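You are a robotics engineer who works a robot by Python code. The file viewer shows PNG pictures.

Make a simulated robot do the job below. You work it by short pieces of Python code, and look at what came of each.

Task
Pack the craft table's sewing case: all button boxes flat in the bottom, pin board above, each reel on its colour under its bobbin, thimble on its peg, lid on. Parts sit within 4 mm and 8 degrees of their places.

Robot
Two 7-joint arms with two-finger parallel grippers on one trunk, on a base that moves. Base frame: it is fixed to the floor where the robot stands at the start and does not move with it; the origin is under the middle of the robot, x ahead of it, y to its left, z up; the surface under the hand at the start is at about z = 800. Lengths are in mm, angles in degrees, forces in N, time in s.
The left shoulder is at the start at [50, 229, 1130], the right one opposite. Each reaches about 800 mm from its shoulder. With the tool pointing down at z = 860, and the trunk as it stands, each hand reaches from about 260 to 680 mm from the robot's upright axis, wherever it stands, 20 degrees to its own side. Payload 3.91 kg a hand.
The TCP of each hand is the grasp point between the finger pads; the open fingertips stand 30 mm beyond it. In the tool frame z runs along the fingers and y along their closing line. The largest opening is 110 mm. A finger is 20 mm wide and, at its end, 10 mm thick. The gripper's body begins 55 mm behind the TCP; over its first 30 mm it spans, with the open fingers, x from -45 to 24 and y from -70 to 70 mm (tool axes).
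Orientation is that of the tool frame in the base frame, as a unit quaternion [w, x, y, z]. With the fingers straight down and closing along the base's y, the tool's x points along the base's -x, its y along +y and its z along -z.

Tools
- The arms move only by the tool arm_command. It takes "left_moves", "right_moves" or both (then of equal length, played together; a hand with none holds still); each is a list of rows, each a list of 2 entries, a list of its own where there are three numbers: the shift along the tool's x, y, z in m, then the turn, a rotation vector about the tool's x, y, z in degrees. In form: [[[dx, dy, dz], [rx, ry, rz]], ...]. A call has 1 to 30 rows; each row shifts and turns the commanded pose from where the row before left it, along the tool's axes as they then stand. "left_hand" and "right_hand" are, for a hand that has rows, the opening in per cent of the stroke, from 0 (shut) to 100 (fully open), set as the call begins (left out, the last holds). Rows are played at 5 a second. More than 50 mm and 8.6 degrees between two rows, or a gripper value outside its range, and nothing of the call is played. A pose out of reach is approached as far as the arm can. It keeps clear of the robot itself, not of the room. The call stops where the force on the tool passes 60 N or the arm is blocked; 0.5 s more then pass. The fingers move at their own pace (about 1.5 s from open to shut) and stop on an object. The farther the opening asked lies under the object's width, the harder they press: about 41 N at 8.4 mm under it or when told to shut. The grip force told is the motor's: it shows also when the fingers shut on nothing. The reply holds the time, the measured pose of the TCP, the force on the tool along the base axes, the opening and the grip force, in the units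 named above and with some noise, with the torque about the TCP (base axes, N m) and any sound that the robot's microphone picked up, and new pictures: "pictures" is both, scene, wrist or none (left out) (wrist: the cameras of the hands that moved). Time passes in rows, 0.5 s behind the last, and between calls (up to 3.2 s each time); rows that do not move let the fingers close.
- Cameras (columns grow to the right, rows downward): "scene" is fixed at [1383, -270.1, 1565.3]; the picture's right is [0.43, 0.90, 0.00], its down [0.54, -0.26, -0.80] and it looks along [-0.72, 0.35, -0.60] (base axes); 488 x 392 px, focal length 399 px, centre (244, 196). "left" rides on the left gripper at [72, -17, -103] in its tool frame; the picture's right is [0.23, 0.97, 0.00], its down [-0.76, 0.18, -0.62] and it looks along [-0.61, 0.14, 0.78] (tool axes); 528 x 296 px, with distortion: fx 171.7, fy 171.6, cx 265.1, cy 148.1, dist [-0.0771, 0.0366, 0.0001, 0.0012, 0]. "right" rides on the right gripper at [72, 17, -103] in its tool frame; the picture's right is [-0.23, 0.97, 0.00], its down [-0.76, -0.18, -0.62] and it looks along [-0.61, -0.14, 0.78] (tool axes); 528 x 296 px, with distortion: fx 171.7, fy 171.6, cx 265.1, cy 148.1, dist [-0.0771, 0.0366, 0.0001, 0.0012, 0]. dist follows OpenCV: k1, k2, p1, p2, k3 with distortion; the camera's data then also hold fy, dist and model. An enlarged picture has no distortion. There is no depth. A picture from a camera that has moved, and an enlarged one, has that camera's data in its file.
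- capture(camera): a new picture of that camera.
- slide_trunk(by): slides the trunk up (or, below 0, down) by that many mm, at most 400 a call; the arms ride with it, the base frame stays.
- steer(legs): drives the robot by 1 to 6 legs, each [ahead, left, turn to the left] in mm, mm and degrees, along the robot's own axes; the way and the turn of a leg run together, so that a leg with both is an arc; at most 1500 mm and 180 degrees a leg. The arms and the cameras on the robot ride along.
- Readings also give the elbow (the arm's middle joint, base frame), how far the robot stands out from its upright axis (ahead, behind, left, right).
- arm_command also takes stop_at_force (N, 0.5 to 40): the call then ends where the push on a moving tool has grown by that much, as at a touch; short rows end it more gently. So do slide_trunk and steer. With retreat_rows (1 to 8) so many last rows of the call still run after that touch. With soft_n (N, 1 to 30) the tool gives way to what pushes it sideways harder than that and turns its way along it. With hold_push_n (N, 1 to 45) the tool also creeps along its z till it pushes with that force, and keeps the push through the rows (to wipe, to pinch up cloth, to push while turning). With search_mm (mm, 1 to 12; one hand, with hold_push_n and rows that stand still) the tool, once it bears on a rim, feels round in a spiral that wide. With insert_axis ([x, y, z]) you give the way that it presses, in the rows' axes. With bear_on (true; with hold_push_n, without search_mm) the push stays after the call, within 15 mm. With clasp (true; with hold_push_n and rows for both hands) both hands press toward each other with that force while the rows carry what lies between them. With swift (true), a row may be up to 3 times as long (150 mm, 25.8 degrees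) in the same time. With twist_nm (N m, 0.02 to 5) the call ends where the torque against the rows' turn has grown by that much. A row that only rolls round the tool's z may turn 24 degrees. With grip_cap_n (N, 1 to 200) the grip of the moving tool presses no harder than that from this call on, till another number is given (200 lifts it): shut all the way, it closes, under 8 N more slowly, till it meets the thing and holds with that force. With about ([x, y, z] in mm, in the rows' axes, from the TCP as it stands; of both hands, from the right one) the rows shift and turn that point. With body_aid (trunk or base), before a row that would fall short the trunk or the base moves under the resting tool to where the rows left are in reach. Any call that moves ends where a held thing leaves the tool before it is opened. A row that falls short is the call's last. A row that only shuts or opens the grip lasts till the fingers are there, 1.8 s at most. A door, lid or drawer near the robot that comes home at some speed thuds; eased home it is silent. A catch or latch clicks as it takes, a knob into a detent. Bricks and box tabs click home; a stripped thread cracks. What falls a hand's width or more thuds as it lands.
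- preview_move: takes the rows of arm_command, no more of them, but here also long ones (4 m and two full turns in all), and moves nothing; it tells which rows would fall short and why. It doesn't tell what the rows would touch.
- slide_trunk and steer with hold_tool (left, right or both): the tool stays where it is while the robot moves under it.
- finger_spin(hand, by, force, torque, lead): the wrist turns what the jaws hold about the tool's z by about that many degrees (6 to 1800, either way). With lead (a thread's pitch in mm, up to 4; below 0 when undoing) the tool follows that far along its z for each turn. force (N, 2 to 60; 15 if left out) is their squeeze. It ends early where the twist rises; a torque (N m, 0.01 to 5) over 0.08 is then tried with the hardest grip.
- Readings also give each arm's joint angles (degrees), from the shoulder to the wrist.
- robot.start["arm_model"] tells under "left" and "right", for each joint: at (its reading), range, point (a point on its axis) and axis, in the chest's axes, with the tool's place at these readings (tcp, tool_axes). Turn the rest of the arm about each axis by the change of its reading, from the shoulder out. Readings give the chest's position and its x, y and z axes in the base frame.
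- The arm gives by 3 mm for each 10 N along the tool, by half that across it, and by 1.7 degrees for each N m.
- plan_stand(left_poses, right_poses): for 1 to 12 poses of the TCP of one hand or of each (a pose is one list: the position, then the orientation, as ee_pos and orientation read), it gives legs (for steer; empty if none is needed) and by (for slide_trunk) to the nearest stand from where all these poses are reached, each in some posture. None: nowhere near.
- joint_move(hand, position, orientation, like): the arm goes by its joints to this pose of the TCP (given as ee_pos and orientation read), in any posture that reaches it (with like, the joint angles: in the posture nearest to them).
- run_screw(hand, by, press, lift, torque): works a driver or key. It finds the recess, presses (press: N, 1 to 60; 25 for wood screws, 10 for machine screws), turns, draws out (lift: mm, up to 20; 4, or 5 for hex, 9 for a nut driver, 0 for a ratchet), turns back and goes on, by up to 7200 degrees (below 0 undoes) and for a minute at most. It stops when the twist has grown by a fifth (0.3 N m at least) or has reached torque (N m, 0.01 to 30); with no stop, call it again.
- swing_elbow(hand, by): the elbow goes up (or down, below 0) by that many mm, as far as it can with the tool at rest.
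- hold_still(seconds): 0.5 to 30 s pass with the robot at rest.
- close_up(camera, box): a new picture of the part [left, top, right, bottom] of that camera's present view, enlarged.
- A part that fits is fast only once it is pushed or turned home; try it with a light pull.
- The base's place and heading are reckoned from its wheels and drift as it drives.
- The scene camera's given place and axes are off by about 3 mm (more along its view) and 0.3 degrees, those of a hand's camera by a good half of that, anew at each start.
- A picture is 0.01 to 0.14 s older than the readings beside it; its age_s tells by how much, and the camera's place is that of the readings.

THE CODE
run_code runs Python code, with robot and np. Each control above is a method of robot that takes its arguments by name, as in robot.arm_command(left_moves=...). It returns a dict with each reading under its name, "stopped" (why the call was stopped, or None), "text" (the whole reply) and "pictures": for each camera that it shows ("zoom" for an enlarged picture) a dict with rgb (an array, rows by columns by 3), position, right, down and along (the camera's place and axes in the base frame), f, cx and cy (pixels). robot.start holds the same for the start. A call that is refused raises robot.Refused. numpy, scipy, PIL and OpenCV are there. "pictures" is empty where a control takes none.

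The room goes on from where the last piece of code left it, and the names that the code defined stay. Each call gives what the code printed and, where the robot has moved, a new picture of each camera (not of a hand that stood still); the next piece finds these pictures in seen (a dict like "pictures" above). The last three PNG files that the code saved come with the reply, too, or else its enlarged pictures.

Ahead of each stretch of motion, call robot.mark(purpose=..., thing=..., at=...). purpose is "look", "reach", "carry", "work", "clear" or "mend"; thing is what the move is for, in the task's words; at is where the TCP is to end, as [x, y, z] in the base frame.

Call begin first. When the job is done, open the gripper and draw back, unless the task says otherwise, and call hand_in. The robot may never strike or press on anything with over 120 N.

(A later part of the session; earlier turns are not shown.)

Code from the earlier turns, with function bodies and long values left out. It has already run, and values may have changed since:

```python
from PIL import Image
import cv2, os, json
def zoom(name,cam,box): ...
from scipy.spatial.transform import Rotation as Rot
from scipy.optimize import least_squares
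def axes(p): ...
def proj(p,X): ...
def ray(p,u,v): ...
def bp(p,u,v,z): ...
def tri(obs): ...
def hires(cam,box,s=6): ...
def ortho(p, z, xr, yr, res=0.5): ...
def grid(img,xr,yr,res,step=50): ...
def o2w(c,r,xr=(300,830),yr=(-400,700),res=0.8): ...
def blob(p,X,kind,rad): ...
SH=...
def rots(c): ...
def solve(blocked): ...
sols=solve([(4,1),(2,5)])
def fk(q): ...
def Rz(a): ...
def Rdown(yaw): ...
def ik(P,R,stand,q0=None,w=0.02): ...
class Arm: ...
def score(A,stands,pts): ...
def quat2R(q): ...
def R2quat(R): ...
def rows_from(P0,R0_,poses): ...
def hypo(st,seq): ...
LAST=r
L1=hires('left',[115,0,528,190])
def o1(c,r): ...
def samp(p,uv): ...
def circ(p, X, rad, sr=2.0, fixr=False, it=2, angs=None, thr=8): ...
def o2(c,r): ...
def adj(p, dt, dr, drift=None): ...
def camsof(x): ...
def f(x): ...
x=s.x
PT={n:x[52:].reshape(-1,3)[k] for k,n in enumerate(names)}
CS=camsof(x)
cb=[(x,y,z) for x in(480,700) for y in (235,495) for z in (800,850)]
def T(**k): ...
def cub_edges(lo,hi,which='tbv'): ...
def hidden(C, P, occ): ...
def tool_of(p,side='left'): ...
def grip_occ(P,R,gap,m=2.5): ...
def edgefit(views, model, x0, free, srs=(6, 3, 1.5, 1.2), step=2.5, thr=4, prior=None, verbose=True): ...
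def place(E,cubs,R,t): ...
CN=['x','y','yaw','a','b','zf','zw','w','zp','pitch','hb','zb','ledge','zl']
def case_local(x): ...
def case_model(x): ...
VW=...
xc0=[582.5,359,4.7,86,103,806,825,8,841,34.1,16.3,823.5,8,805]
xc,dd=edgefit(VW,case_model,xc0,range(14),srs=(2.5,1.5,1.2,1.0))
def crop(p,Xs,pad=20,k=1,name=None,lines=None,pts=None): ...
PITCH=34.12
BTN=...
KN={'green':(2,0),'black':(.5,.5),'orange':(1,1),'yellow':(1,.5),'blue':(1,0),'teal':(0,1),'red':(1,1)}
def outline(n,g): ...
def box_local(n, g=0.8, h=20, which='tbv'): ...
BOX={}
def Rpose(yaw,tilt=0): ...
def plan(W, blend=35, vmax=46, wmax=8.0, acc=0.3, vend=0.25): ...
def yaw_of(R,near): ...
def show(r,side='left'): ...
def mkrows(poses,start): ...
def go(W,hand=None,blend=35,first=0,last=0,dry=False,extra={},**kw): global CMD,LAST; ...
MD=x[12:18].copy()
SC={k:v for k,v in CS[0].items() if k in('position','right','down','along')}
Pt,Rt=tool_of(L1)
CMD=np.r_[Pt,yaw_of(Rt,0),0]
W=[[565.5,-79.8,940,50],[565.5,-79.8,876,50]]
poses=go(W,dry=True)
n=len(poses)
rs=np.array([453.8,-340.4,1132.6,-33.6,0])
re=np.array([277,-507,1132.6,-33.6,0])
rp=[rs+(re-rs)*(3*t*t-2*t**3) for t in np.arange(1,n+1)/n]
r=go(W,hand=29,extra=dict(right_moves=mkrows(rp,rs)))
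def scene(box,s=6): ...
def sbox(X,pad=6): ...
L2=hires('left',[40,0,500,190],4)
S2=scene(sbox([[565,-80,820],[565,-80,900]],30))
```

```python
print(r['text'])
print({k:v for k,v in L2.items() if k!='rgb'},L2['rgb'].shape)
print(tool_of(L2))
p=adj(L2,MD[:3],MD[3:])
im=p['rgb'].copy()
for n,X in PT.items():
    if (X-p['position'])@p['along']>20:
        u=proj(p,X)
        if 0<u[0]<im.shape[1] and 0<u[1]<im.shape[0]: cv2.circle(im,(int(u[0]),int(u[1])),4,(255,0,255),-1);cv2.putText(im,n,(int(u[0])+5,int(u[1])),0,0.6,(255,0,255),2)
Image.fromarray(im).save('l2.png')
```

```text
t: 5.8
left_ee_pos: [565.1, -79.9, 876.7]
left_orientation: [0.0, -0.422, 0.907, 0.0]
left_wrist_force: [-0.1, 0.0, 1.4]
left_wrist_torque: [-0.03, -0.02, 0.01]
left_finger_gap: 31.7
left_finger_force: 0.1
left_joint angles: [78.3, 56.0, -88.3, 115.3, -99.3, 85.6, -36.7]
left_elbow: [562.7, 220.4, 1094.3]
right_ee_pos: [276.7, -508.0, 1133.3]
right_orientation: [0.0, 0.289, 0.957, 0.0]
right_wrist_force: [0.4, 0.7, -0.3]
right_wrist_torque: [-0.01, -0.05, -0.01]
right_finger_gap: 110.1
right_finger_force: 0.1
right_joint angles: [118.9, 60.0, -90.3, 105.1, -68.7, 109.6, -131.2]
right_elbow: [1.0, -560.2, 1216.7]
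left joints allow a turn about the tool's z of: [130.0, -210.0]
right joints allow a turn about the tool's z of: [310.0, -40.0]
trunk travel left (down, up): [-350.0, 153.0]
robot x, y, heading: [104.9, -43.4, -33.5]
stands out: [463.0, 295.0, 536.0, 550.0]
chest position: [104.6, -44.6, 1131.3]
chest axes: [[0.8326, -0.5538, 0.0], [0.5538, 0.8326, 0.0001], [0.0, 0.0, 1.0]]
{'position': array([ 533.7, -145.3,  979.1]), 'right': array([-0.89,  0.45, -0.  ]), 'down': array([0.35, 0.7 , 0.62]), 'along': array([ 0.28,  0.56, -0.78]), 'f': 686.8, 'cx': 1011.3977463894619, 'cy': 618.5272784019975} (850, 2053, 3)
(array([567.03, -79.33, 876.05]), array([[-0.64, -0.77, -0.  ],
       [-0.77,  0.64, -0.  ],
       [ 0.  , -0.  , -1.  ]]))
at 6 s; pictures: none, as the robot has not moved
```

View /workdir/runs/start0/l2.png

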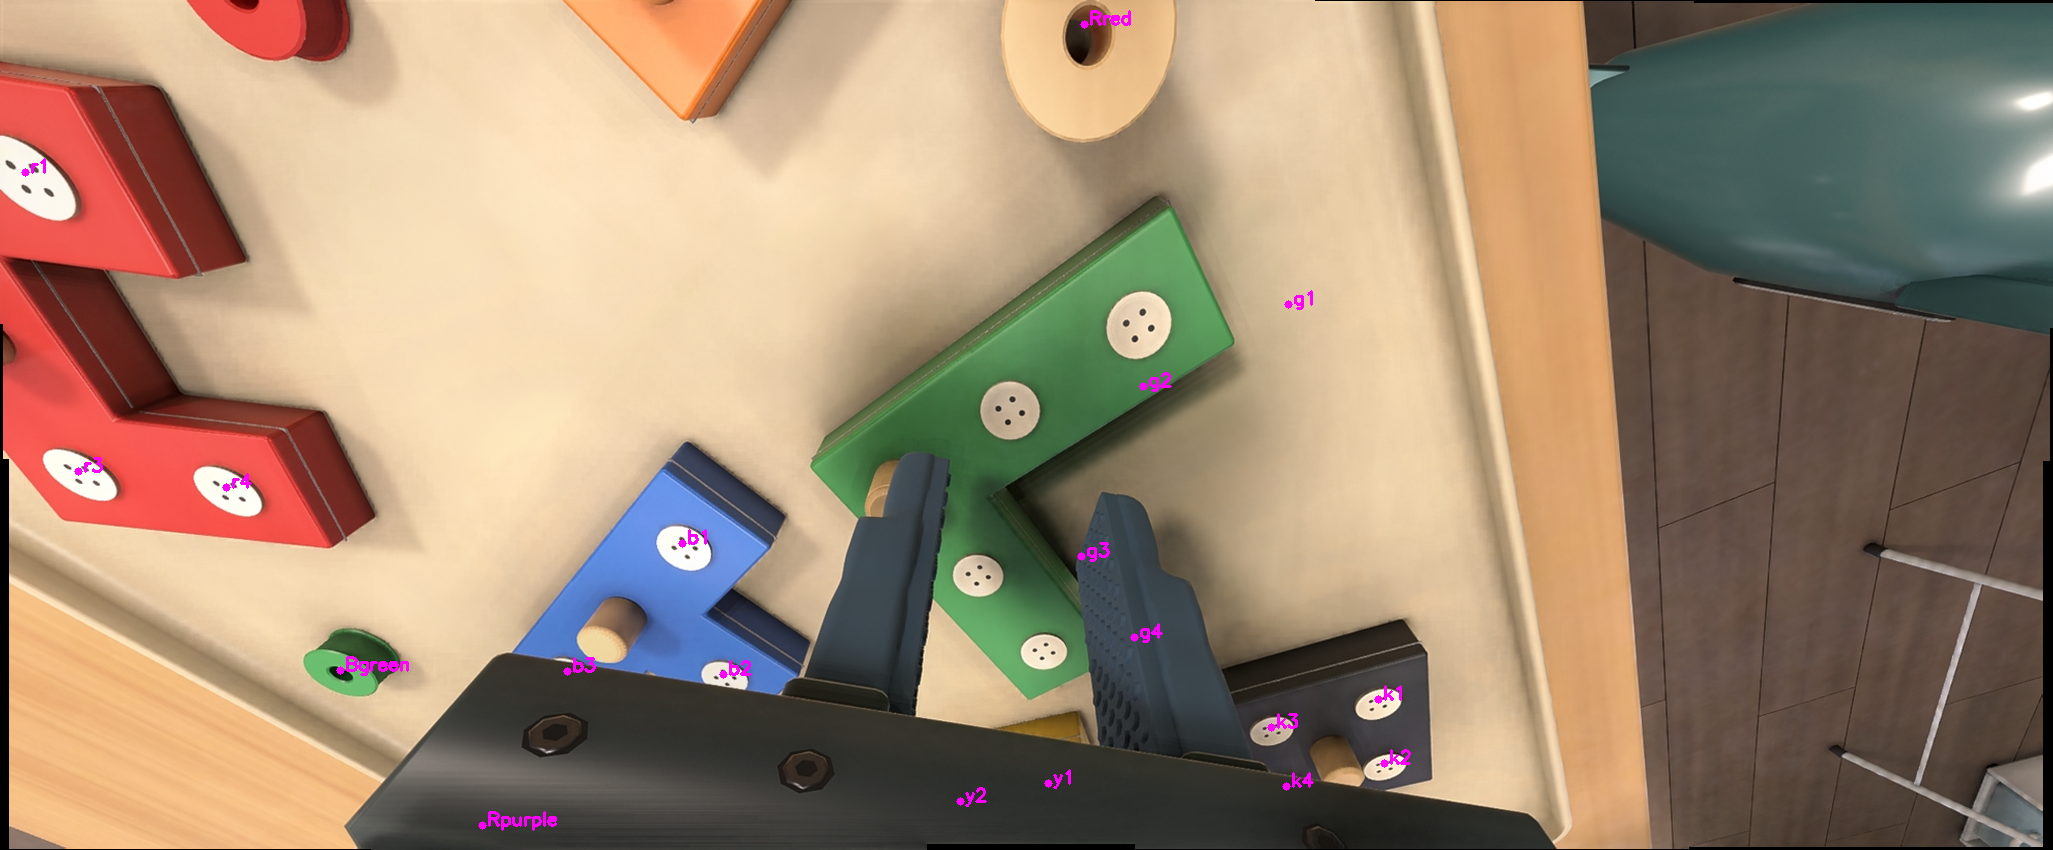

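```python
RAD=lambda n:{'R':13.55,'B':10.5,'D':17.95,'H':5.9}.get(n[0],7.1)
def find(p,X,rad,occ=(),sr=2.5,minq=0.45):
    X=np.array(X,float)
    if (X-p['position'])@p['along']<20 or hidden(p['position'],X[None],occ)[0]: return None
    u=proj(p,X);h,w=p['rgb'].shape[:2]
    if not(0<u[0]<w and 0<u[1]<h): return None
    c=circ(p,X,rad,sr,it=3)
    if c is None or c[3]<minq or abs(c[1]-rad)>0.07*rad+0.2: return None
    return proj(p,c[0])
def pnp(p,pts,occ,verbose=True):
    q=p
    for sr in(2.5,1.2):
        ob={n:find(q,X,RAD(n),occ,sr) for n,X in pts.items()};ob={n:u for n,u in ob.items() if u is not None}
        P=np.array([pts[n] for n in ob]);U=np.array(list(ob.values()))
        def f(y):
            c=adj(p,y[:3],y[3:]);dep=(P-c['position'])@c['along']
            return np.r_[((proj(c,P)-U)*dep[:,None]/p['f']/0.08).ravel(),y/[1.2,1.2,1.2,.15,.15,.15]]
        s=least_squares(f,np.zeros(6),loss='soft_l1');q=adj(p,s.x[:3],s.x[3:])
    if verbose: print(' pnp',list(ob),s.x,'rms mm %.2f'%(0.08*np.sqrt((s.fun[:-6]**2).mean())))
    return q
def unmount(p): 
    A=axes(p).T@Rot.from_rotvec(MD[3:],degrees=True).as_matrix().T;q=dict(p);q['position']=p['position']-A@MD[:3];q['right'],q['down'],q['along']=A.T;return q
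def true_tool(p): return tool_of(unmount(p))
occ=grip_occ(*tool_of(L2),31.7)
L2c=pnp(adj(L2,MD[:3],MD[3:]),{n:X for n,X in PT.items() if n[0]!='g'},occ)
Pt,Rt=true_tool(L2c);print('tool',Pt,yaw_of(Rt,50),Rt[:,2]*57.3)
G={}
for n,uv in dict(g1=(1138,324),g2=(1010,410),g3=(978,576),g4=(1044,651)).items():
    G[n]=circ(L2c,bp(L2c,*uv,822.35),7.1,2)[0]; c=circ(S2,G[n],7.1,1.5); print(n,G[n],G[n]-PT[n],None if c is None else c[0]-G[n])
def box_from_buttons(n,G):
    bt={k:c for k,c in BTN[n].items() if k in G}
    A=np.array([(np.array(c)-KN[n])*PITCH for c in bt.values()]);B=np.array([G[k][:2] for k in bt])
    a=A-A.mean(0);b=B-B.mean(0);th=np.degrees(np.arctan2((a[:,0]*b[:,1]-a[:,1]*b[:,0]).sum(),(a*b).sum()));t=B.mean(0)-Rz(th)[:2,:2]@A.mean(0)
    return np.array([*t,820.5,th])
print(BOX['green'],box_from_buttons('green',G))
S3=scene([60,110,450,360],3)
xr2=(380,1000);yr2=(-400,800)
a=ortho(CS[0],815,xr2,yr2,1.0);b=ortho(S3,815,xr2,yr2,1.0)
Image.fromarray(np.clip(128+2*(a.astype(int)-b),0,255).astype(np.uint8)).save('diff.png')
```

```text
pnp ['k1', 'b1', 'r1', 'r3', 'r4', 'Rred'] [-0.46 -1.47 -0.18 -0.01  0.04 -0.07] rms mm 0.05
tool [566.81 -80.61 875.29] 50.007234466618286 [  0.01  -0.04 -57.3 ]
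g1 [527.72 -96.91 822.35] [ 30.23 -12.15  -0.  ] [-0.14 -0.87  0.  ]
g2 [561.53 -92.57 822.35] [ 30.02 -10.3    0.  ] [ 0.17 -0.19  0.  ]
g3 [590.98 -54.38 822.35] [27.96 -8.66 -0.  ] [ 0.02 -0.1   0.  ]
g4 [586.64 -20.55 822.35] [26.11 -8.85  0.  ] [-0.03 -0.05  0.  ]
[565.54 -79.76 821.5    4.21] [595.37 -88.21 820.5    7.34]
at 6 s; pictures: diff.png
```

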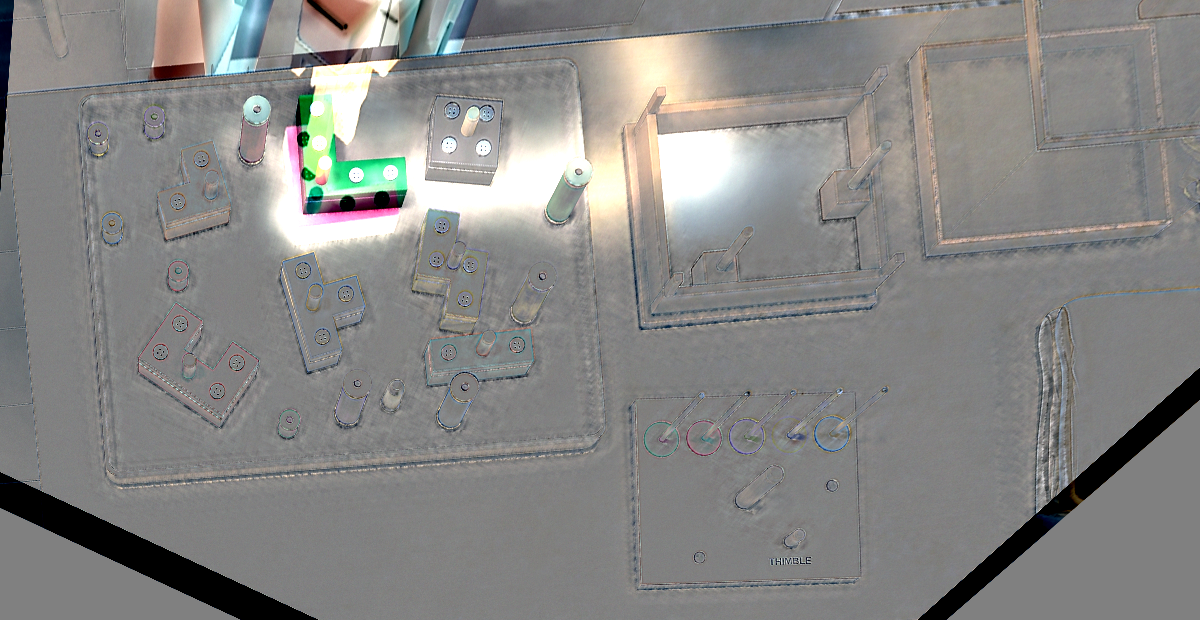

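```python
BOX['green']=box_from_buttons('green',G)
for k in G: PT[k]=G[k]
def finger_lines(P,R,gap):
    E=[]
    for s in(-1,1): E+=cub_edges((-10,min(s*gap/2,s*(gap/2+10)),-20),(10,max(s*gap/2,s*(gap/2+10)),30),'tv')
    return np.array(E,float)@R.T+P
E=finger_lines(Pt,Rt,31.7)
crop(S2,E,15,None,'a',lines=E);crop(L2c,E,25,None,'b',lines=E)
p=CS[3];E=finger_lines(*true_tool(p),110.1);crop(p,E,25,1,'c',lines=E)
```

```text
at 6 s; pictures: a.png, b.png, c.png
```

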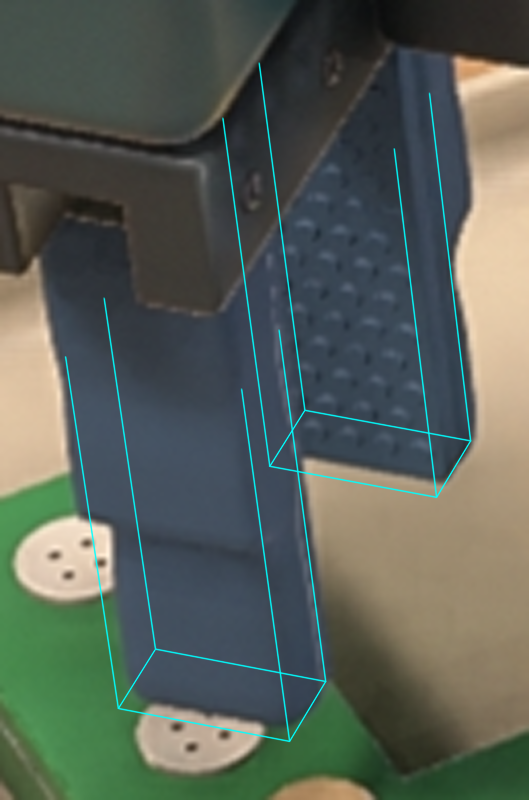

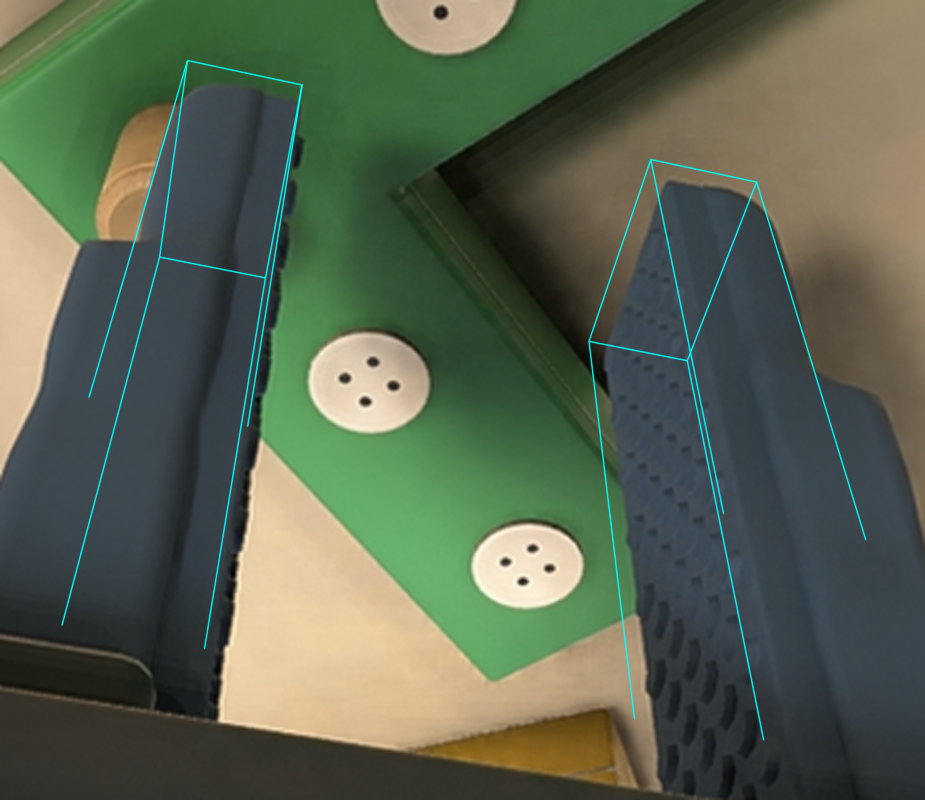

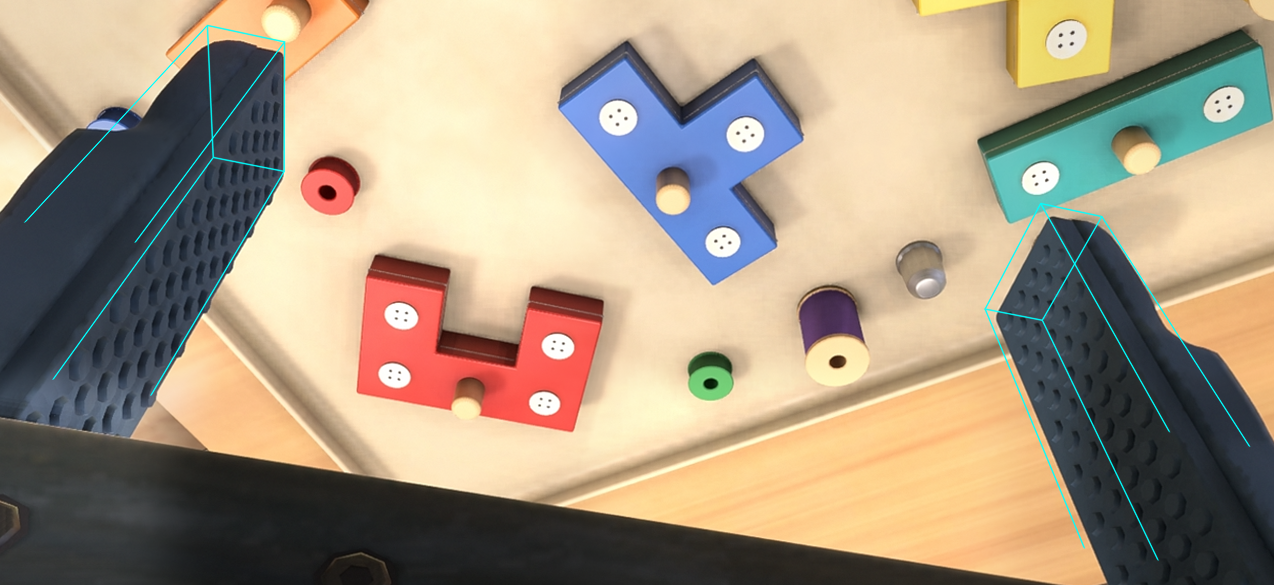

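```python
HE=np.array([-0.3,0.6,-1.2])
def true_tool(p):
    P,R=tool_of(unmount(p));return P+R@HE,R
Pt,Rt=true_tool(L2c);BIAS=np.r_[Pt-CMD[:3],yaw_of(Rt,CMD[3])-CMD[3],0];print(BIAS)
def C(x,y,z,yaw,tilt=0): return np.array([x,y,z,yaw,tilt],float)-BIAS
b=BOX['green']
robot.mark(purpose='reach',thing='green button box',at=[b[0],b[1],854.5])
r=go([C(b[0],b[1],876.5,50),C(b[0],b[1],854.5,50)],blend=[(22,8)],vmax=20)
def lview(X,s=4,pad=8):
    p=robot.capture(camera='left')['pictures']['left'];X=np.array(X,float).reshape(-1,3)
    X=X[(X-p['position'])@p['along']>30];uv=proj(p,X);lo=np.clip(uv.min(0)-pad,0,[500,170]);hi=np.clip(uv.max(0)+pad,30,[528,200])
    q=hires('left',[*lo,*hi],s);return adj(q,MD[:3],MD[3:])
def save(p,name,w=1300):
    im=Image.fromarray(p['rgb'] if isinstance(p,dict) else p)
    if im.width>w: im=im.resize((w,int(im.height*w/im.width)),Image.LANCZOS)
    im.save(name+'.png')
def cube(X,h,z0,z1): return [[X[0]+a,X[1]+b,z] for a in(-h,h) for b in(-h,h) for z in(z0,z1)]
def look_tray(X,skip=''):
    global BIAS
    L=lview(cube(X,130,820,820));occ=grip_occ(*true_tool(L),LAST['left_finger_gap'])
    L=pnp(L,{n:P for n,P in PT.items() if n not in skip},occ);Pt,Rt=true_tool(L)
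    BIAS=np.r_[Pt-CMD[:3],yaw_of(Rt,CMD[3])-CMD[3],0];print(' tool',Pt,'bias',BIAS,'tilt',Rt[:2,2]*57.3)
    return L,grip_occ(Pt,Rt,LAST['left_finger_gap'])
L,occ=look_tray(b);save(L,'l')
```

```text
[ 1.04 -0.2   0.49  0.01  0.  ]
6 rows
t 7.2 stopped None pos [596.0, -87.5, 855.2] yaw 49.90 F [0.7, 0.3, -1.3] gap 31.7 grip 0.1 q [  76.   54.  -89.  107. -101.   83.  -42.] chest z 1131.3
   >> left joints allow a turn about the tool's z of: [130.0, -210.0]
 pnp ['g1', 'g2', 'k1', 'k3', 'b1', 'r1', 'r3', 'r4'] [-0.94 -2.33 -0.86  0.02  0.04 -0.11] rms mm 0.03
 tool [596.07 -88.9  854.18] bias [ 1.74 -0.88  0.17 -0.03  0.  ] tilt [-0.01 -0.03]
at 7 s; pictures: scene, left, l.png
```

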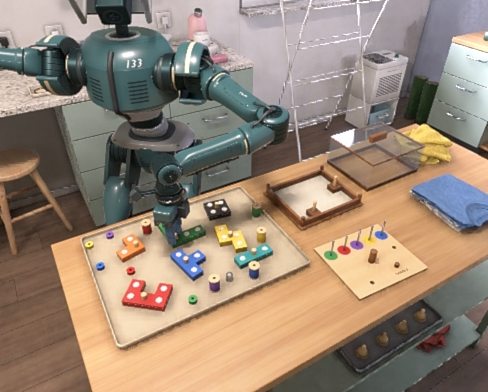

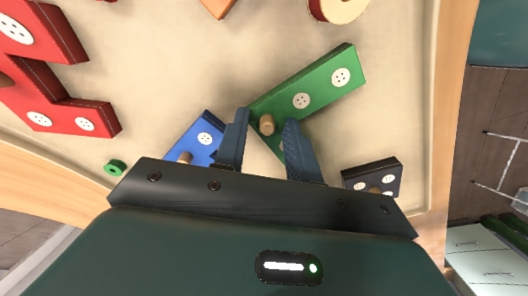

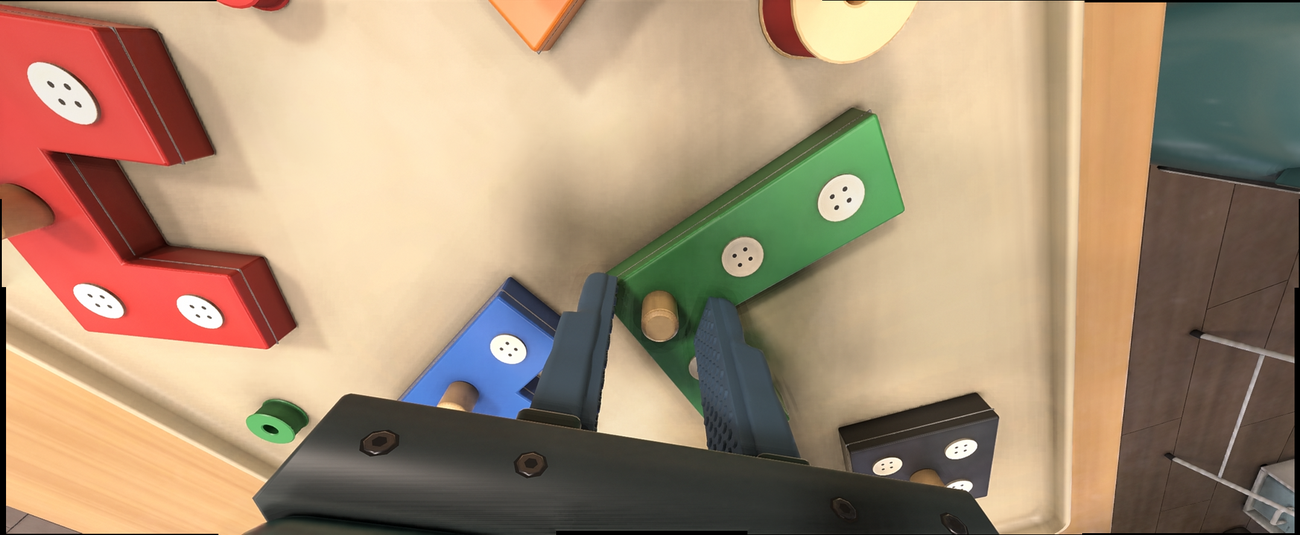

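```python
SOL=sols[0]
def slot(n,xc_=None):
    # knob's place and the box's yaw in the world
    xc_=xc if xc_ is None else xc_
    k,cells=SOL[n];c=np.array(SH[n],float);kn=np.array(KN[n],float)
    if n=='yellow': k=YK
    M=Rz(90*k)[:2,:2];off=np.array(cells).mean(0)-(c@M.T).mean(0);kc=M@kn+off
    loc=(kc-[2,2.5])*PITCH
    return np.r_[xc_[:2]+Rz(xc_[2])[:2,:2]@loc,xc_[2]+90*k],kc
YK=1
for n in SH: print(n,*slot(n))
s,_=slot('green');yw=50+s[2]-BOX['green'][3]
robot.mark(purpose='carry',thing='green button box',at=[s[0],s[1],857])
r=go([np.r_[CMD[:2],935,CMD[3:]],C(s[0],s[1],935,yw),C(s[0],s[1],880.5,yw)],hand=0,first=1,blend=[(38,60),(60,36)])
L=lview(cb);save(L,'l');S=scene(sbox(cb+[[580,360,900]]));save(S,'s')
```

```text
green [649.07 382.3    5.25] [4. 3.]
red [621.33 311.23 185.25] [3. 1.]
black [525.47 422.35   5.25] [0.5 4.5]
yellow [567.25 340.53  95.25] [1.5 2. ]
blue [556.5  271.01   5.25] [1. 0.]
teal [516.28 335.85   5.25] [0. 2.]
orange [611.97 413.16 275.25] [3. 4.]
17 rows
t 11.7 stopped None pos [646.9, 381.5, 881.2] yaw 47.65 F [0.0, 0.7, -0.5] gap 11.8 grip 41.1 q [  82.  112.  -97.   89.  -87.   76. -121.] chest z 1131.7
   >> left joints allow a turn about the tool's z of: [50.0, -290.0]
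at 12 s; pictures: scene, left, l.png, s.png
```

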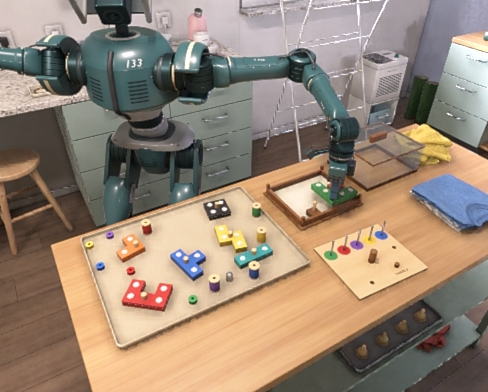

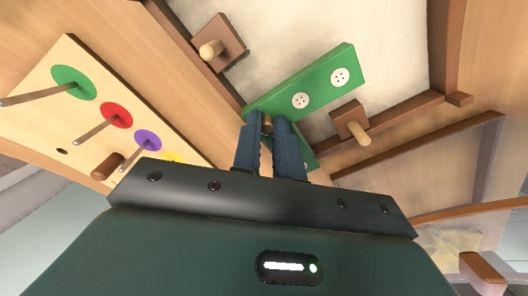

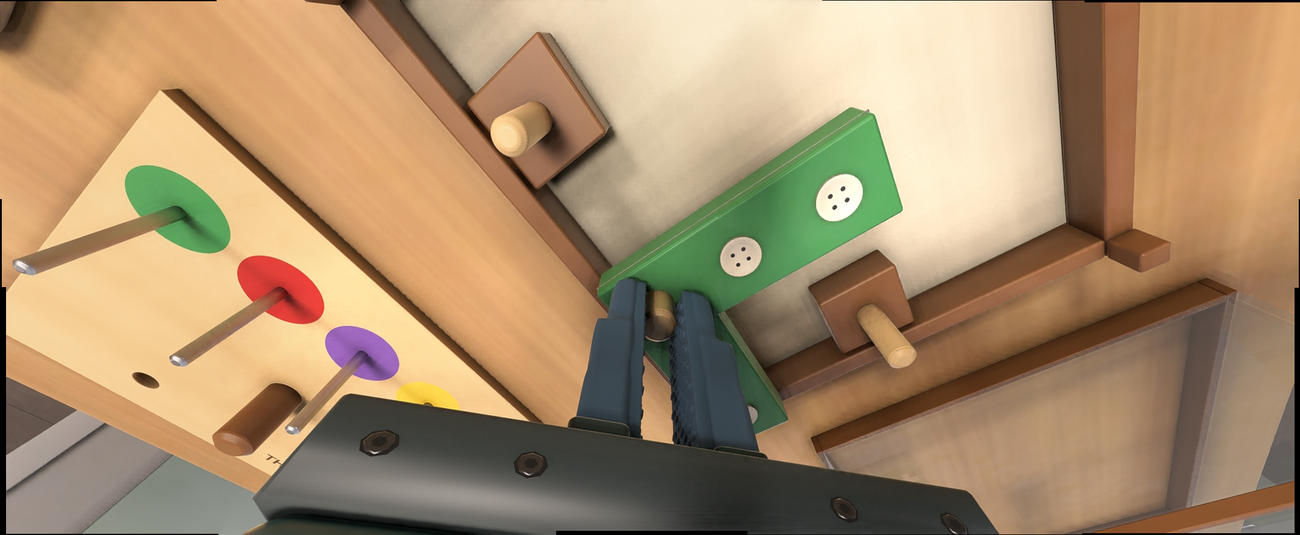

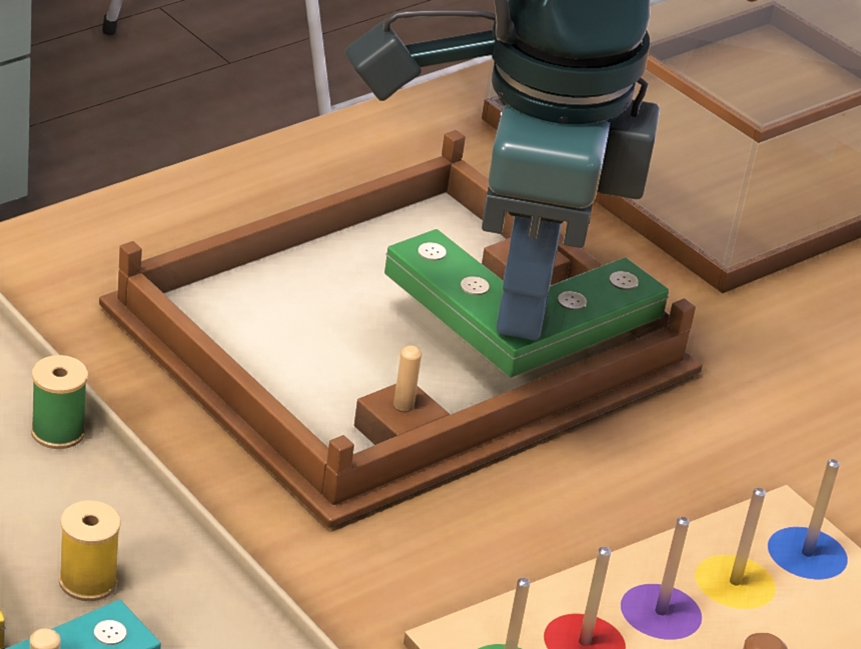

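```python
def RR(x): return Rot.from_rotvec([x[4],x[5],0],degrees=True).as_matrix()@Rz(x[3])
def box_model(n,x,which='tbv'):
    E,c=box_local(n,0.8,16.7,which);return place(E,c,RR(x),np.array(x[:3]))
def btn_pts(n,x): return {k:RR(x)@np.r_[(np.array(c)-KN[n])*PITCH,1.85]+x[:3] for k,c in BTN[n].items()}
def fit_cam(L,E,occ_world,occ_cam,pts={},srs=(3,1.5,1.0)):
    # pose of a hand camera from fixed edges and round marks
    c0=L['position'].copy();E=np.array(E)
    def TF(x): R=Rot.from_rotvec(x[3:6],degrees=True).as_matrix();return R,c0+x[:3]-R@c0
    def m(x):
        R,t=TF(x);return E@R.T+t,[(R@Ro,R@to+t,lo,hi) for Ro,to,lo,hi in occ_world]
    ob={n:find(L,X,RAD(n),list(occ_world)+list(occ_cam),3) for n,X in pts.items()};ob={n:u for n,u in ob.items() if u is not None}
    def pr(x):
        R,t=TF(x);res=[x[:3]*0.1,x[3:]*2.0]
        for n,u in ob.items():
            X=R@pts[n]+t;e=(proj(L,X)-u)*((X-c0)@L['along'])/L['f'];res+=[e]*6
        return np.concatenate(res)
    x,_=edgefit([(L,occ_cam)],m,np.zeros(6),range(6),srs=srs,prior=pr)
    R,t=TF(x);q=dict(L);q['position']=R.T@(c0-t);q['right'],q['down'],q['along']=(R.T@axes(L).T).T
    print('  cam corr',x,list(ob));return q
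def fit_box(n,x0,views,free=range(6),srs=(3,1.5,1.0)):
    x=np.array(x0,float)
    for it in range(2):
        B=btn_pts(n,x);own=box_model(n,x)[1][-1:]
        ob=[(p,k,find(p,X,7.1,list(oc)+own,3 if it==0 else 1.2)) for p,oc in views for k,X in B.items()];ob=[o for o in ob if o[2] is not None]
        def pr(x):
            B=btn_pts(n,x);res=[x[4:]*0.3,(x[:3]-x0[:3])*0.03]
            for p,k,u in ob: res+=[(proj(p,B[k])-u)*((B[k]-p['position'])@p['along'])/p['f']]*12
            return np.concatenate(res)
        x,_=edgefit(views,lambda x:box_model(n,x),x,list(free),srs=srs if it==0 else (1.0,),prior=pr,verbose=it==1)
    print('  ',n,x,'buttons',len(ob),'btn err',np.abs(pr(x)[5:]).max().round(2) if ob else None);return x
PLACED={}
def placed_occ(): return [o for n,x in PLACED.items() for o in box_model(n,x)[1]]
def placed_pts(): return {k:X for n,x in PLACED.items() for k,X in btn_pts(n,x).items()}
def body_occ(P,R): return [(R,P,(-50,-75,-260),(100,75,-53))]
def hover_box(n,held0,L,S):
    # held0: expected pose of the held box
    global BIAS
    Pt,Rt=true_tool(L);og=grip_occ(Pt,Rt,LAST['left_finger_gap']);oh=[(R,t,np.array(lo)-2,np.array(hi)+2) for R,t,lo,hi in box_model(n,held0)[1]]
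    xs,_=edgefit([(S,og+body_occ(Pt,Rt)+oh+placed_occ())],case_model,xc,[0,1,2],srs=(3,1.5,1.0));print('  case shift',xs[:3]-xc[:3])
    E,oc=case_model(xc)
    Lc=fit_cam(L,E,oc+placed_occ(),og+oh,{**placed_pts(),**{k:v for k,v in PT.items() if k[0] in 'DH'}})
    Pt,Rt=true_tool(Lc);BIAS=np.r_[Pt-CMD[:3],yaw_of(Rt,CMD[3])-CMD[3],0];print('  tool',Pt,'bias',BIAS,'tilt',Rt[:2,2]*57.3)
    og=grip_occ(Pt,Rt,LAST['left_finger_gap']);h0=held0.copy();h0[:2]=Pt[:2]
    vs=[(Lc,og+oc),(S,og+body_occ(Pt,Rt)+oc)]
    x=fit_box(n,h0,vs)
    return x,Lc,vs
s,_=slot('green')
h,Lc,vs=hover_box('green',np.array([s[0],s[1],846.6,s[2],0,0]),L,S)
print('only L');fit_box('green',h,vs[:1]);print('only S');fit_box('green',h,vs[1:],free=[0,1,3])
print('target',s,'err',s-h[[0,1,3]])
E=np.concatenate([case_model(xc)[0],box_model('green',h)[0]]);crop(Lc,cb,0,0.7,'l',lines=E);crop(S,box_model('green',h)[0],40,None,'s',lines=E)
```

```text
n [726] med|r| [0.1]
  case shift [ 0.01 -0.02  0.  ]
  n [491] med|r| [0.2]
  cam corr [-1.02 -0.14  1.61 -0.02  0.05 -0.16] ['Dgreen', 'Dred', 'Dpurple']
  tool [647.82 382.98 881.08] bias [ 0.5  -0.21  0.75 -0.16  0.  ] tilt [0.13 0.09]
  n [154, 185] med|r| [0.09, 0.2]
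   green [647.75 383.6  847.66   5.28  -0.27  -0.36] buttons 5 btn err 0.17
only L
  n [154] med|r| [0.03]
   green [647.73 383.57 847.05   5.22  -0.03   0.03] buttons 2 btn err 0.04
only S
  n [185] med|r| [0.21]
   green [647.72 383.62 847.66   5.17  -0.27  -0.36] buttons 2 btn err 0.13
target [649.07 382.3    5.25] err [ 1.32 -1.3  -0.04]
at 12 s; pictures: l.png, s.png
```

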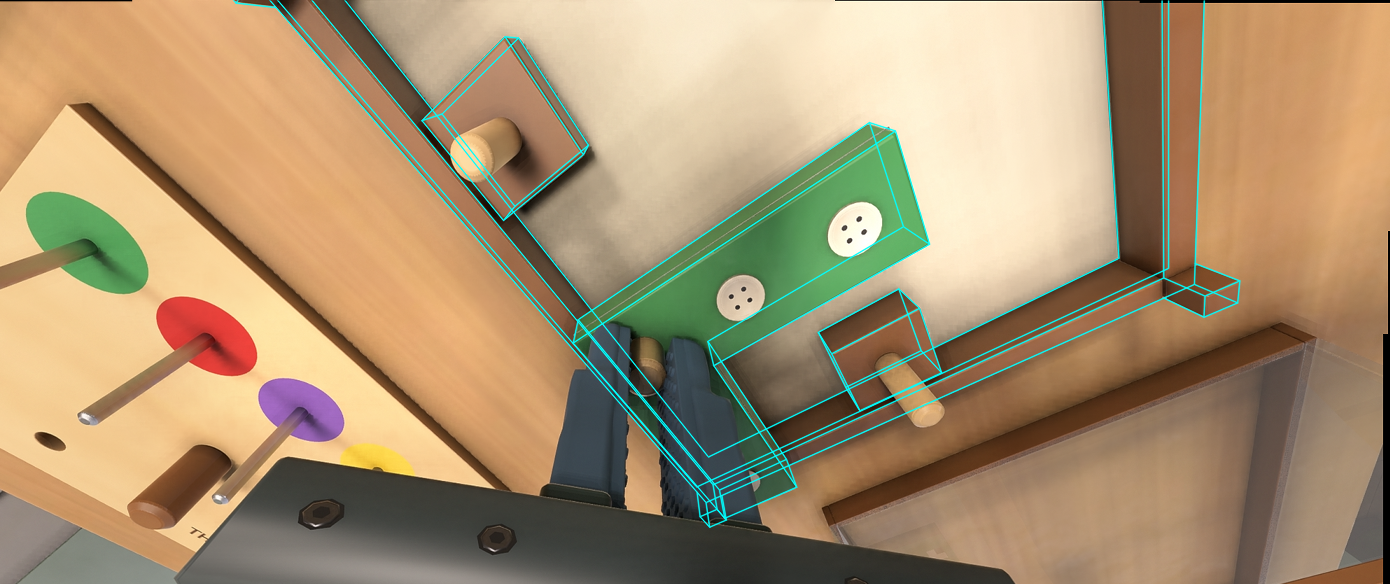

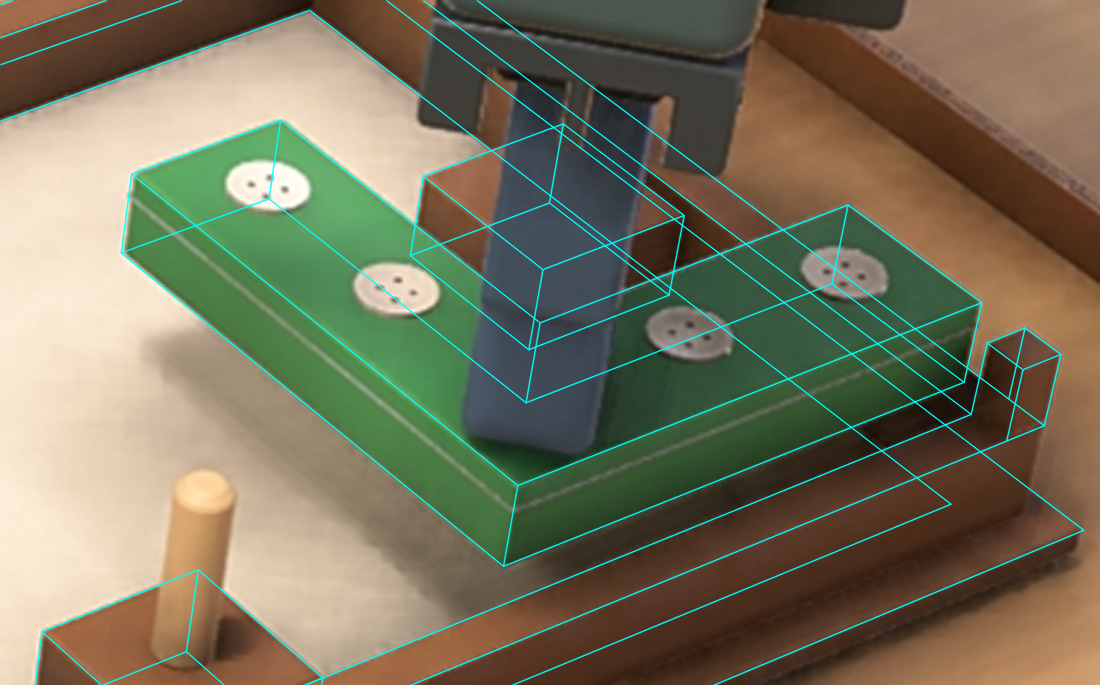

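```python
def lower(d,dz,F=7,steps=(1.0,)):
    # d: (dx,dy,dyaw) made in the first row; dz: whole way down
    global CMD,LAST
    p=CMD+[d[0],d[1],0,d[2],0];zs=[steps[0]];rest=dz-steps[0]-2.5;n=int(np.ceil(rest/5))
    zs+=list(steps[0]+rest*np.arange(1,n+1)/n)+[dz-0.8,dz]
    poses=[p-[0,0,z,0,0] for z in zs]
    r=robot.arm_command(left_moves=mkrows(poses,CMD),stop_at_force=F);LAST=r;CMD=poses[-1].copy();show(r)
    return r
e=s-h[[0,1,3]]
r=lower(e,847.3-823.0+0.5)
L=lview(cb);S=scene(sbox(cb+[[580,360,900]]))
h,Lc,vs=hover_box('green',np.array([s[0],s[1],823,s[2],0,0]),L,S);print('err',s-h[[0,1,3]]);save(S,'s')
```

```text
t 13.6 stopped None pos [649.2, 381.0, 856.2] yaw 47.80 F [-2.4, 0.5, 1.3] gap 11.8 grip 42.0 q [  81.  110. -100.   88.  -86.   72. -122.] chest z 1131.7
   >> left joints allow a turn about the tool's z of: [50.0, -290.0]
  n [732] med|r| [0.11]
  case shift [ 0.02 -0.01 -0.  ]
  n [483] med|r| [0.17]
  cam corr [-0.79 -0.09  1.19 -0.11  0.04 -0.11] ['Dgreen', 'Dred']
  tool [650.34 382.76 857.14] bias [ 1.69  0.87  1.6  -0.12  0.  ] tilt [-0.01  0.11]
  n [154, 82] med|r| [0.07, 0.09]
   green [650.2  383.31 823.27   5.29   0.37   0.14] buttons 4 btn err 0.07
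err [-1.13 -1.01 -0.05]
at 14 s; pictures: scene, left, s.png
```

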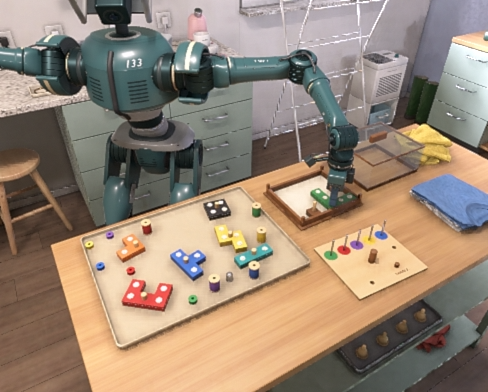

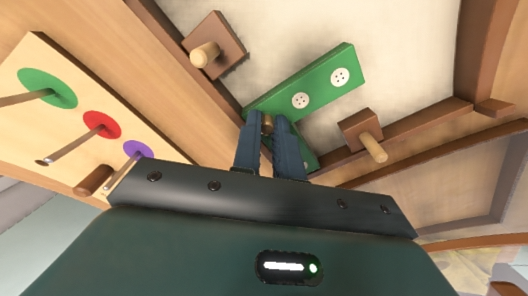

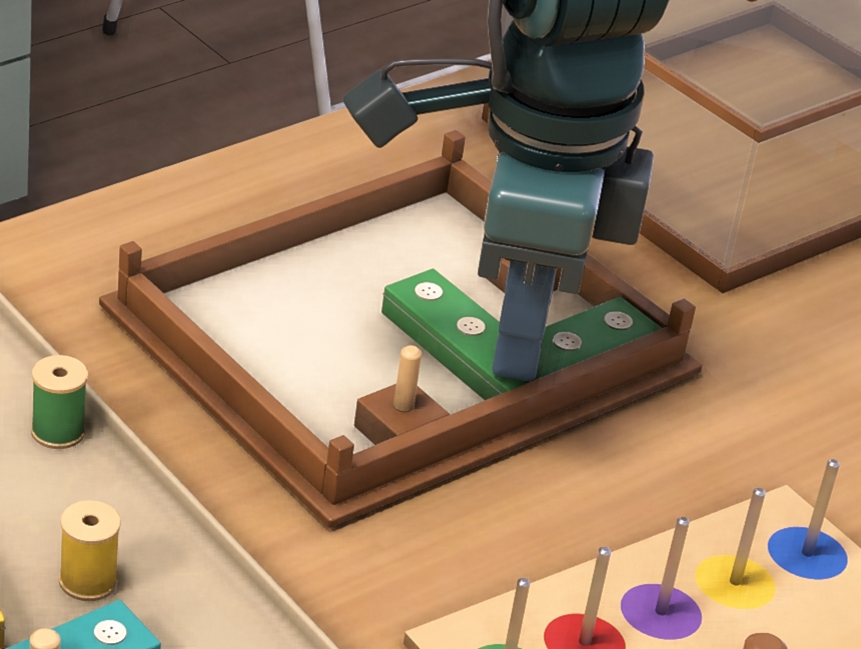

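```python
print('CMD',CMD)
for i in range(2):
    r=robot.hold_still(seconds=0.5);print(r['t'],r['left_ee_pos'],r['left_wrist_force'],r['left_joint angles'],r['chest position'],tool_of(robot.capture(camera='left')['pictures']['left'])[0])
print(r['text'])
L=lview(cb);S=scene(sbox(cb+[[580,360,900]]))
h,Lc,vs=hover_box('green',np.array([s[0],s[1],823,s[2],0,0]),L,S);print('err',s-h[[0,1,3]])
```

```text
CMD [648.64 381.89 855.53  47.89   0.  ]
14.1 [649.2, 381.0, 856.2] [-1.9, 0.9, 1.7] [81.1, 109.7, -100.4, 87.6, -86.1, 71.5, -121.7] [102.5, -44.7, 1131.7] [649.78 381.73 856.92]
14.6 [649.2, 381.0, 856.2] [-2.0, 1.0, 1.7] [81.1, 109.7, -100.4, 87.6, -86.1, 71.5, -121.6] [102.5, -44.7, 1131.7] [649.78 381.73 856.92]
t: 14.6
left_ee_pos: [649.2, 381.0, 856.2]
left_orientation: [0.001, -0.404, 0.915, 0.001]
left_wrist_force: [-2.0, 1.0, 1.7]
left_mean force: [-2.62, 0.83, 2.43]
left_wrist_torque: [-0.01, 0.08, -0.03]
left_finger_gap: 11.8
left_finger_force: 41.7
left_joint angles: [81.1, 109.7, -100.4, 87.6, -86.1, 71.5, -121.6]
left_elbow: [366.3, 415.0, 1145.0]
right_ee_pos: [276.2, -507.8, 1133.3]
right_orientation: [0.0, 0.289, 0.957, 0.0]
right_wrist_force: [0.7, 0.7, -0.2]
right_mean force: [0.07, -0.04, -0.04]
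right_wrist_torque: [0.01, -0.01, 0.03]
right_finger_gap: 110.1
right_finger_force: 0.1
right_joint angles: [119.0, 60.0, -90.5, 105.2, -68.7, 109.6, -131.2]
right_elbow: [2.2, -561.1, 1218.1]
trunk travel left (down, up): [-350.0, 153.0]
robot x, y, heading: [104.9, -43.4, -33.5]
stands out: [447.0, 295.0, 704.0, 550.0]
chest position: [102.5, -44.7, 1131.7]
chest axes: [[0.8327, -0.5538, 0.0003], [0.5538, 0.8327, 0.0003], [-0.0004, -0.0001, 1.0]]
  n [732] med|r| [0.11]
  case shift [ 0.02 -0.01  0.  ]
  n [483] med|r| [0.17]
  cam corr [-0.81 -0.09  1.14 -0.1   0.06 -0.13] ['Dgreen', 'Dred']
  tool [650.31 382.71 857.14] bias [ 1.67  0.82  1.61 -0.13  0.  ] tilt [0.02 0.14]
  n [154, 82] med|r| [0.07, 0.09]
   green [650.18 383.29 823.25   5.29   0.4    0.11] buttons 4 btn err 0.08
err [-1.11 -0.99 -0.04]
at 15 s; pictures: scene, 332_zoom.png, 333_zoom.png, 334_zoom.png
```

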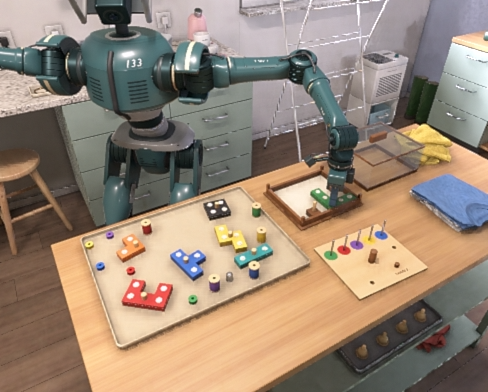

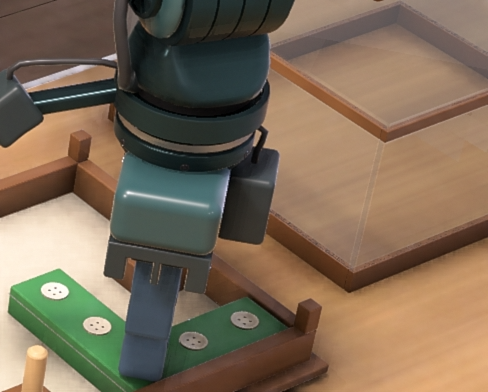

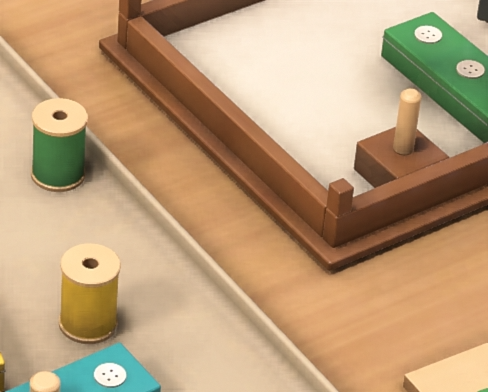

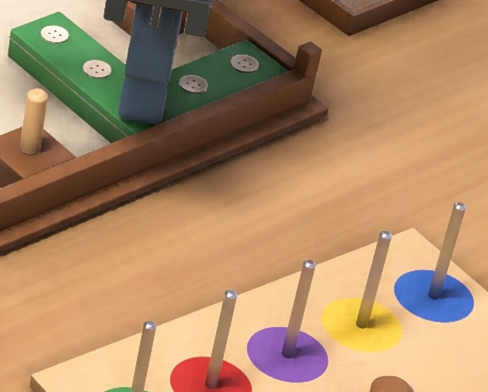

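```python
def nudge(d,**k):
    global CMD,LAST
    p=CMD+d;r=robot.arm_command(left_moves=mkrows([p],CMD),**k);LAST=r;CMD=p;show(r);return r
r=nudge([-0.6,-1.1,0.4,0,0])
L=lview(cb);S=scene(sbox(cb+[[580,360,900]]))
h,Lc,vs=hover_box('green',np.array([s[0],s[1],823,s[2],0,0]),L,S);print('err',s-h[[0,1,3]]);save(S,'s',500)
```

```text
t 15.0 stopped None pos [648.5, 381.4, 857.9] yaw 47.65 F [-0.1, 1.4, 3.0] gap 11.8 grip 41.5 q [  81.  110. -100.   88.  -86.   71. -122.] chest z 1131.7
   >> left joints allow a turn about the tool's z of: [50.0, -290.0]
  n [731] med|r| [0.1]
  case shift [ 0.02 -0.01 -0.  ]
  n [486] med|r| [0.16]
  cam corr [-0.79 -1.36  1.05 -0.04  0.02 -0.21] ['Dgreen', 'Dred']
  tool [650.17 381.79 857.14] bias [ 2.12  1.01  1.2  -0.19  0.  ] tilt [0.08 0.12]
  n [154, 82] med|r| [0.07, 0.09]
   green [650.07 382.34 823.31   5.22   0.33   0.07] buttons 4 btn err 0.08
err [-1.01 -0.04  0.03]
at 15 s; pictures: scene, s.png
```

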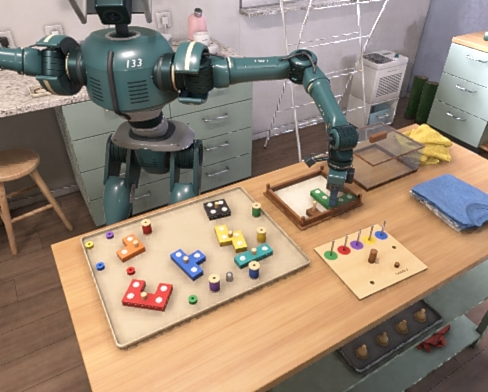

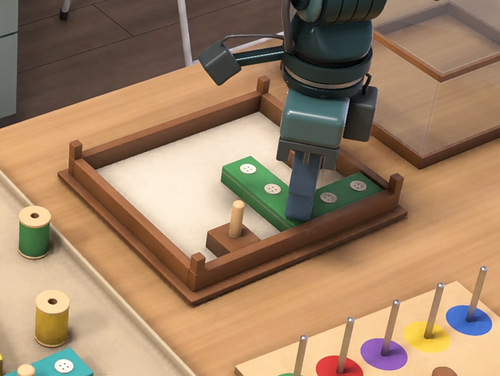

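```python
PLACED['green']=np.r_[h[:4],0,0]
for k in BTN['green']: PT.pop(k)
def release(thing,hand=29):
    global LAST
    robot.mark(purpose='clear',thing=thing,at=(CMD+BIAS)[:3].round(1).tolist())
    r=robot.arm_command(left_moves=[[[0,0,0],[0,0,0]]],left_hand=hand);LAST=r;print('released, gap',r['left_finger_gap'],r['left_wrist_force'],r['stopped'])
def reach_box(n,yaw):
    b=BOX[n];robot.mark(purpose='reach',thing=n+' button box',at=[b[0],b[1],854.5])
    return go([np.r_[CMD[:2],915,CMD[3:]],C(b[0],b[1],915,yaw),C(b[0],b[1],873,yaw)],blend=[(40,60),(60,36)])
def check_box(n,L,occ):
    b=BOX[n];S=scene(sbox(cube(b,75,803,840)));Pt,Rt=true_tool(L)
    x=fit_box(n,np.r_[b,0,0],[(L,occ),(S,occ+body_occ(Pt,Rt))],free=[0,1,3]);print('  moved by',x[:4]-b);return x[:4],S
release('green button box')
BIAS=np.array([1.3,0,0.7,-0.1,0])
reach_box('red',170)
L,occ=look_tray(BOX['red']);x_,S=check_box('red',L,occ);save(L,'l')
r=robot.hold_still(seconds=0.5);LAST=r;show(r);L,occ=look_tray(BOX['red'])
```

```text
released, gap 31.3 [-2.0, 1.3, 3.3] None
20 rows
t 20.3 stopped None pos [758.9, -211.6, 873.2] yaw 170.13 F [-0.3, -1.0, -0.7] gap 31.4 grip 0.1 q [ 83.  18. -87.  37. -94.  85.  43.] chest z 1127.8
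   >> left joints allow a turn about the tool's z of: [210.0, -130.0]
 pnp ['y4', 'b3', 't1', 'r1', 'r3', 'r4', 'Bgreen', 'Rpurple'] [ 0.78 -2.15 -0.93 -0.03  0.09 -0.03] rms mm 0.02
 tool [ 760.36 -211.52  872.27] bias [ 3.89 -0.06 -0.03  0.07  0.  ] tilt [-0.05 -0.09]
  n [196, 73] med|r| [0.17, 0.25]
   red [ 758.15 -211.64  821.5   -34.73    0.      0.  ] buttons 3 btn err 0.38
  moved by [ 0.38 -0.17  0.   -0.14]
t 20.8 stopped None pos [758.5, -211.8, 873.7] yaw 170.13 F [0.9, -0.2, 0.5] gap 31.4 grip 0.2 q [ 83.  18. -87.  38. -94.  85.  44.] chest z 1127.8
 pnp ['y4', 'b3', 't1', 'r1', 'r3', 'r4', 'Bgreen', 'Rpurple'] [ 1.04 -1.9  -0.77 -0.03  0.08 -0.01] rms mm 0.02
 tool [ 759.74 -212.01  872.76] bias [ 3.27 -0.54  0.46  0.04  0.  ] tilt [-0.02 -0.12]
at 21 s; pictures: scene, left, l.png
```

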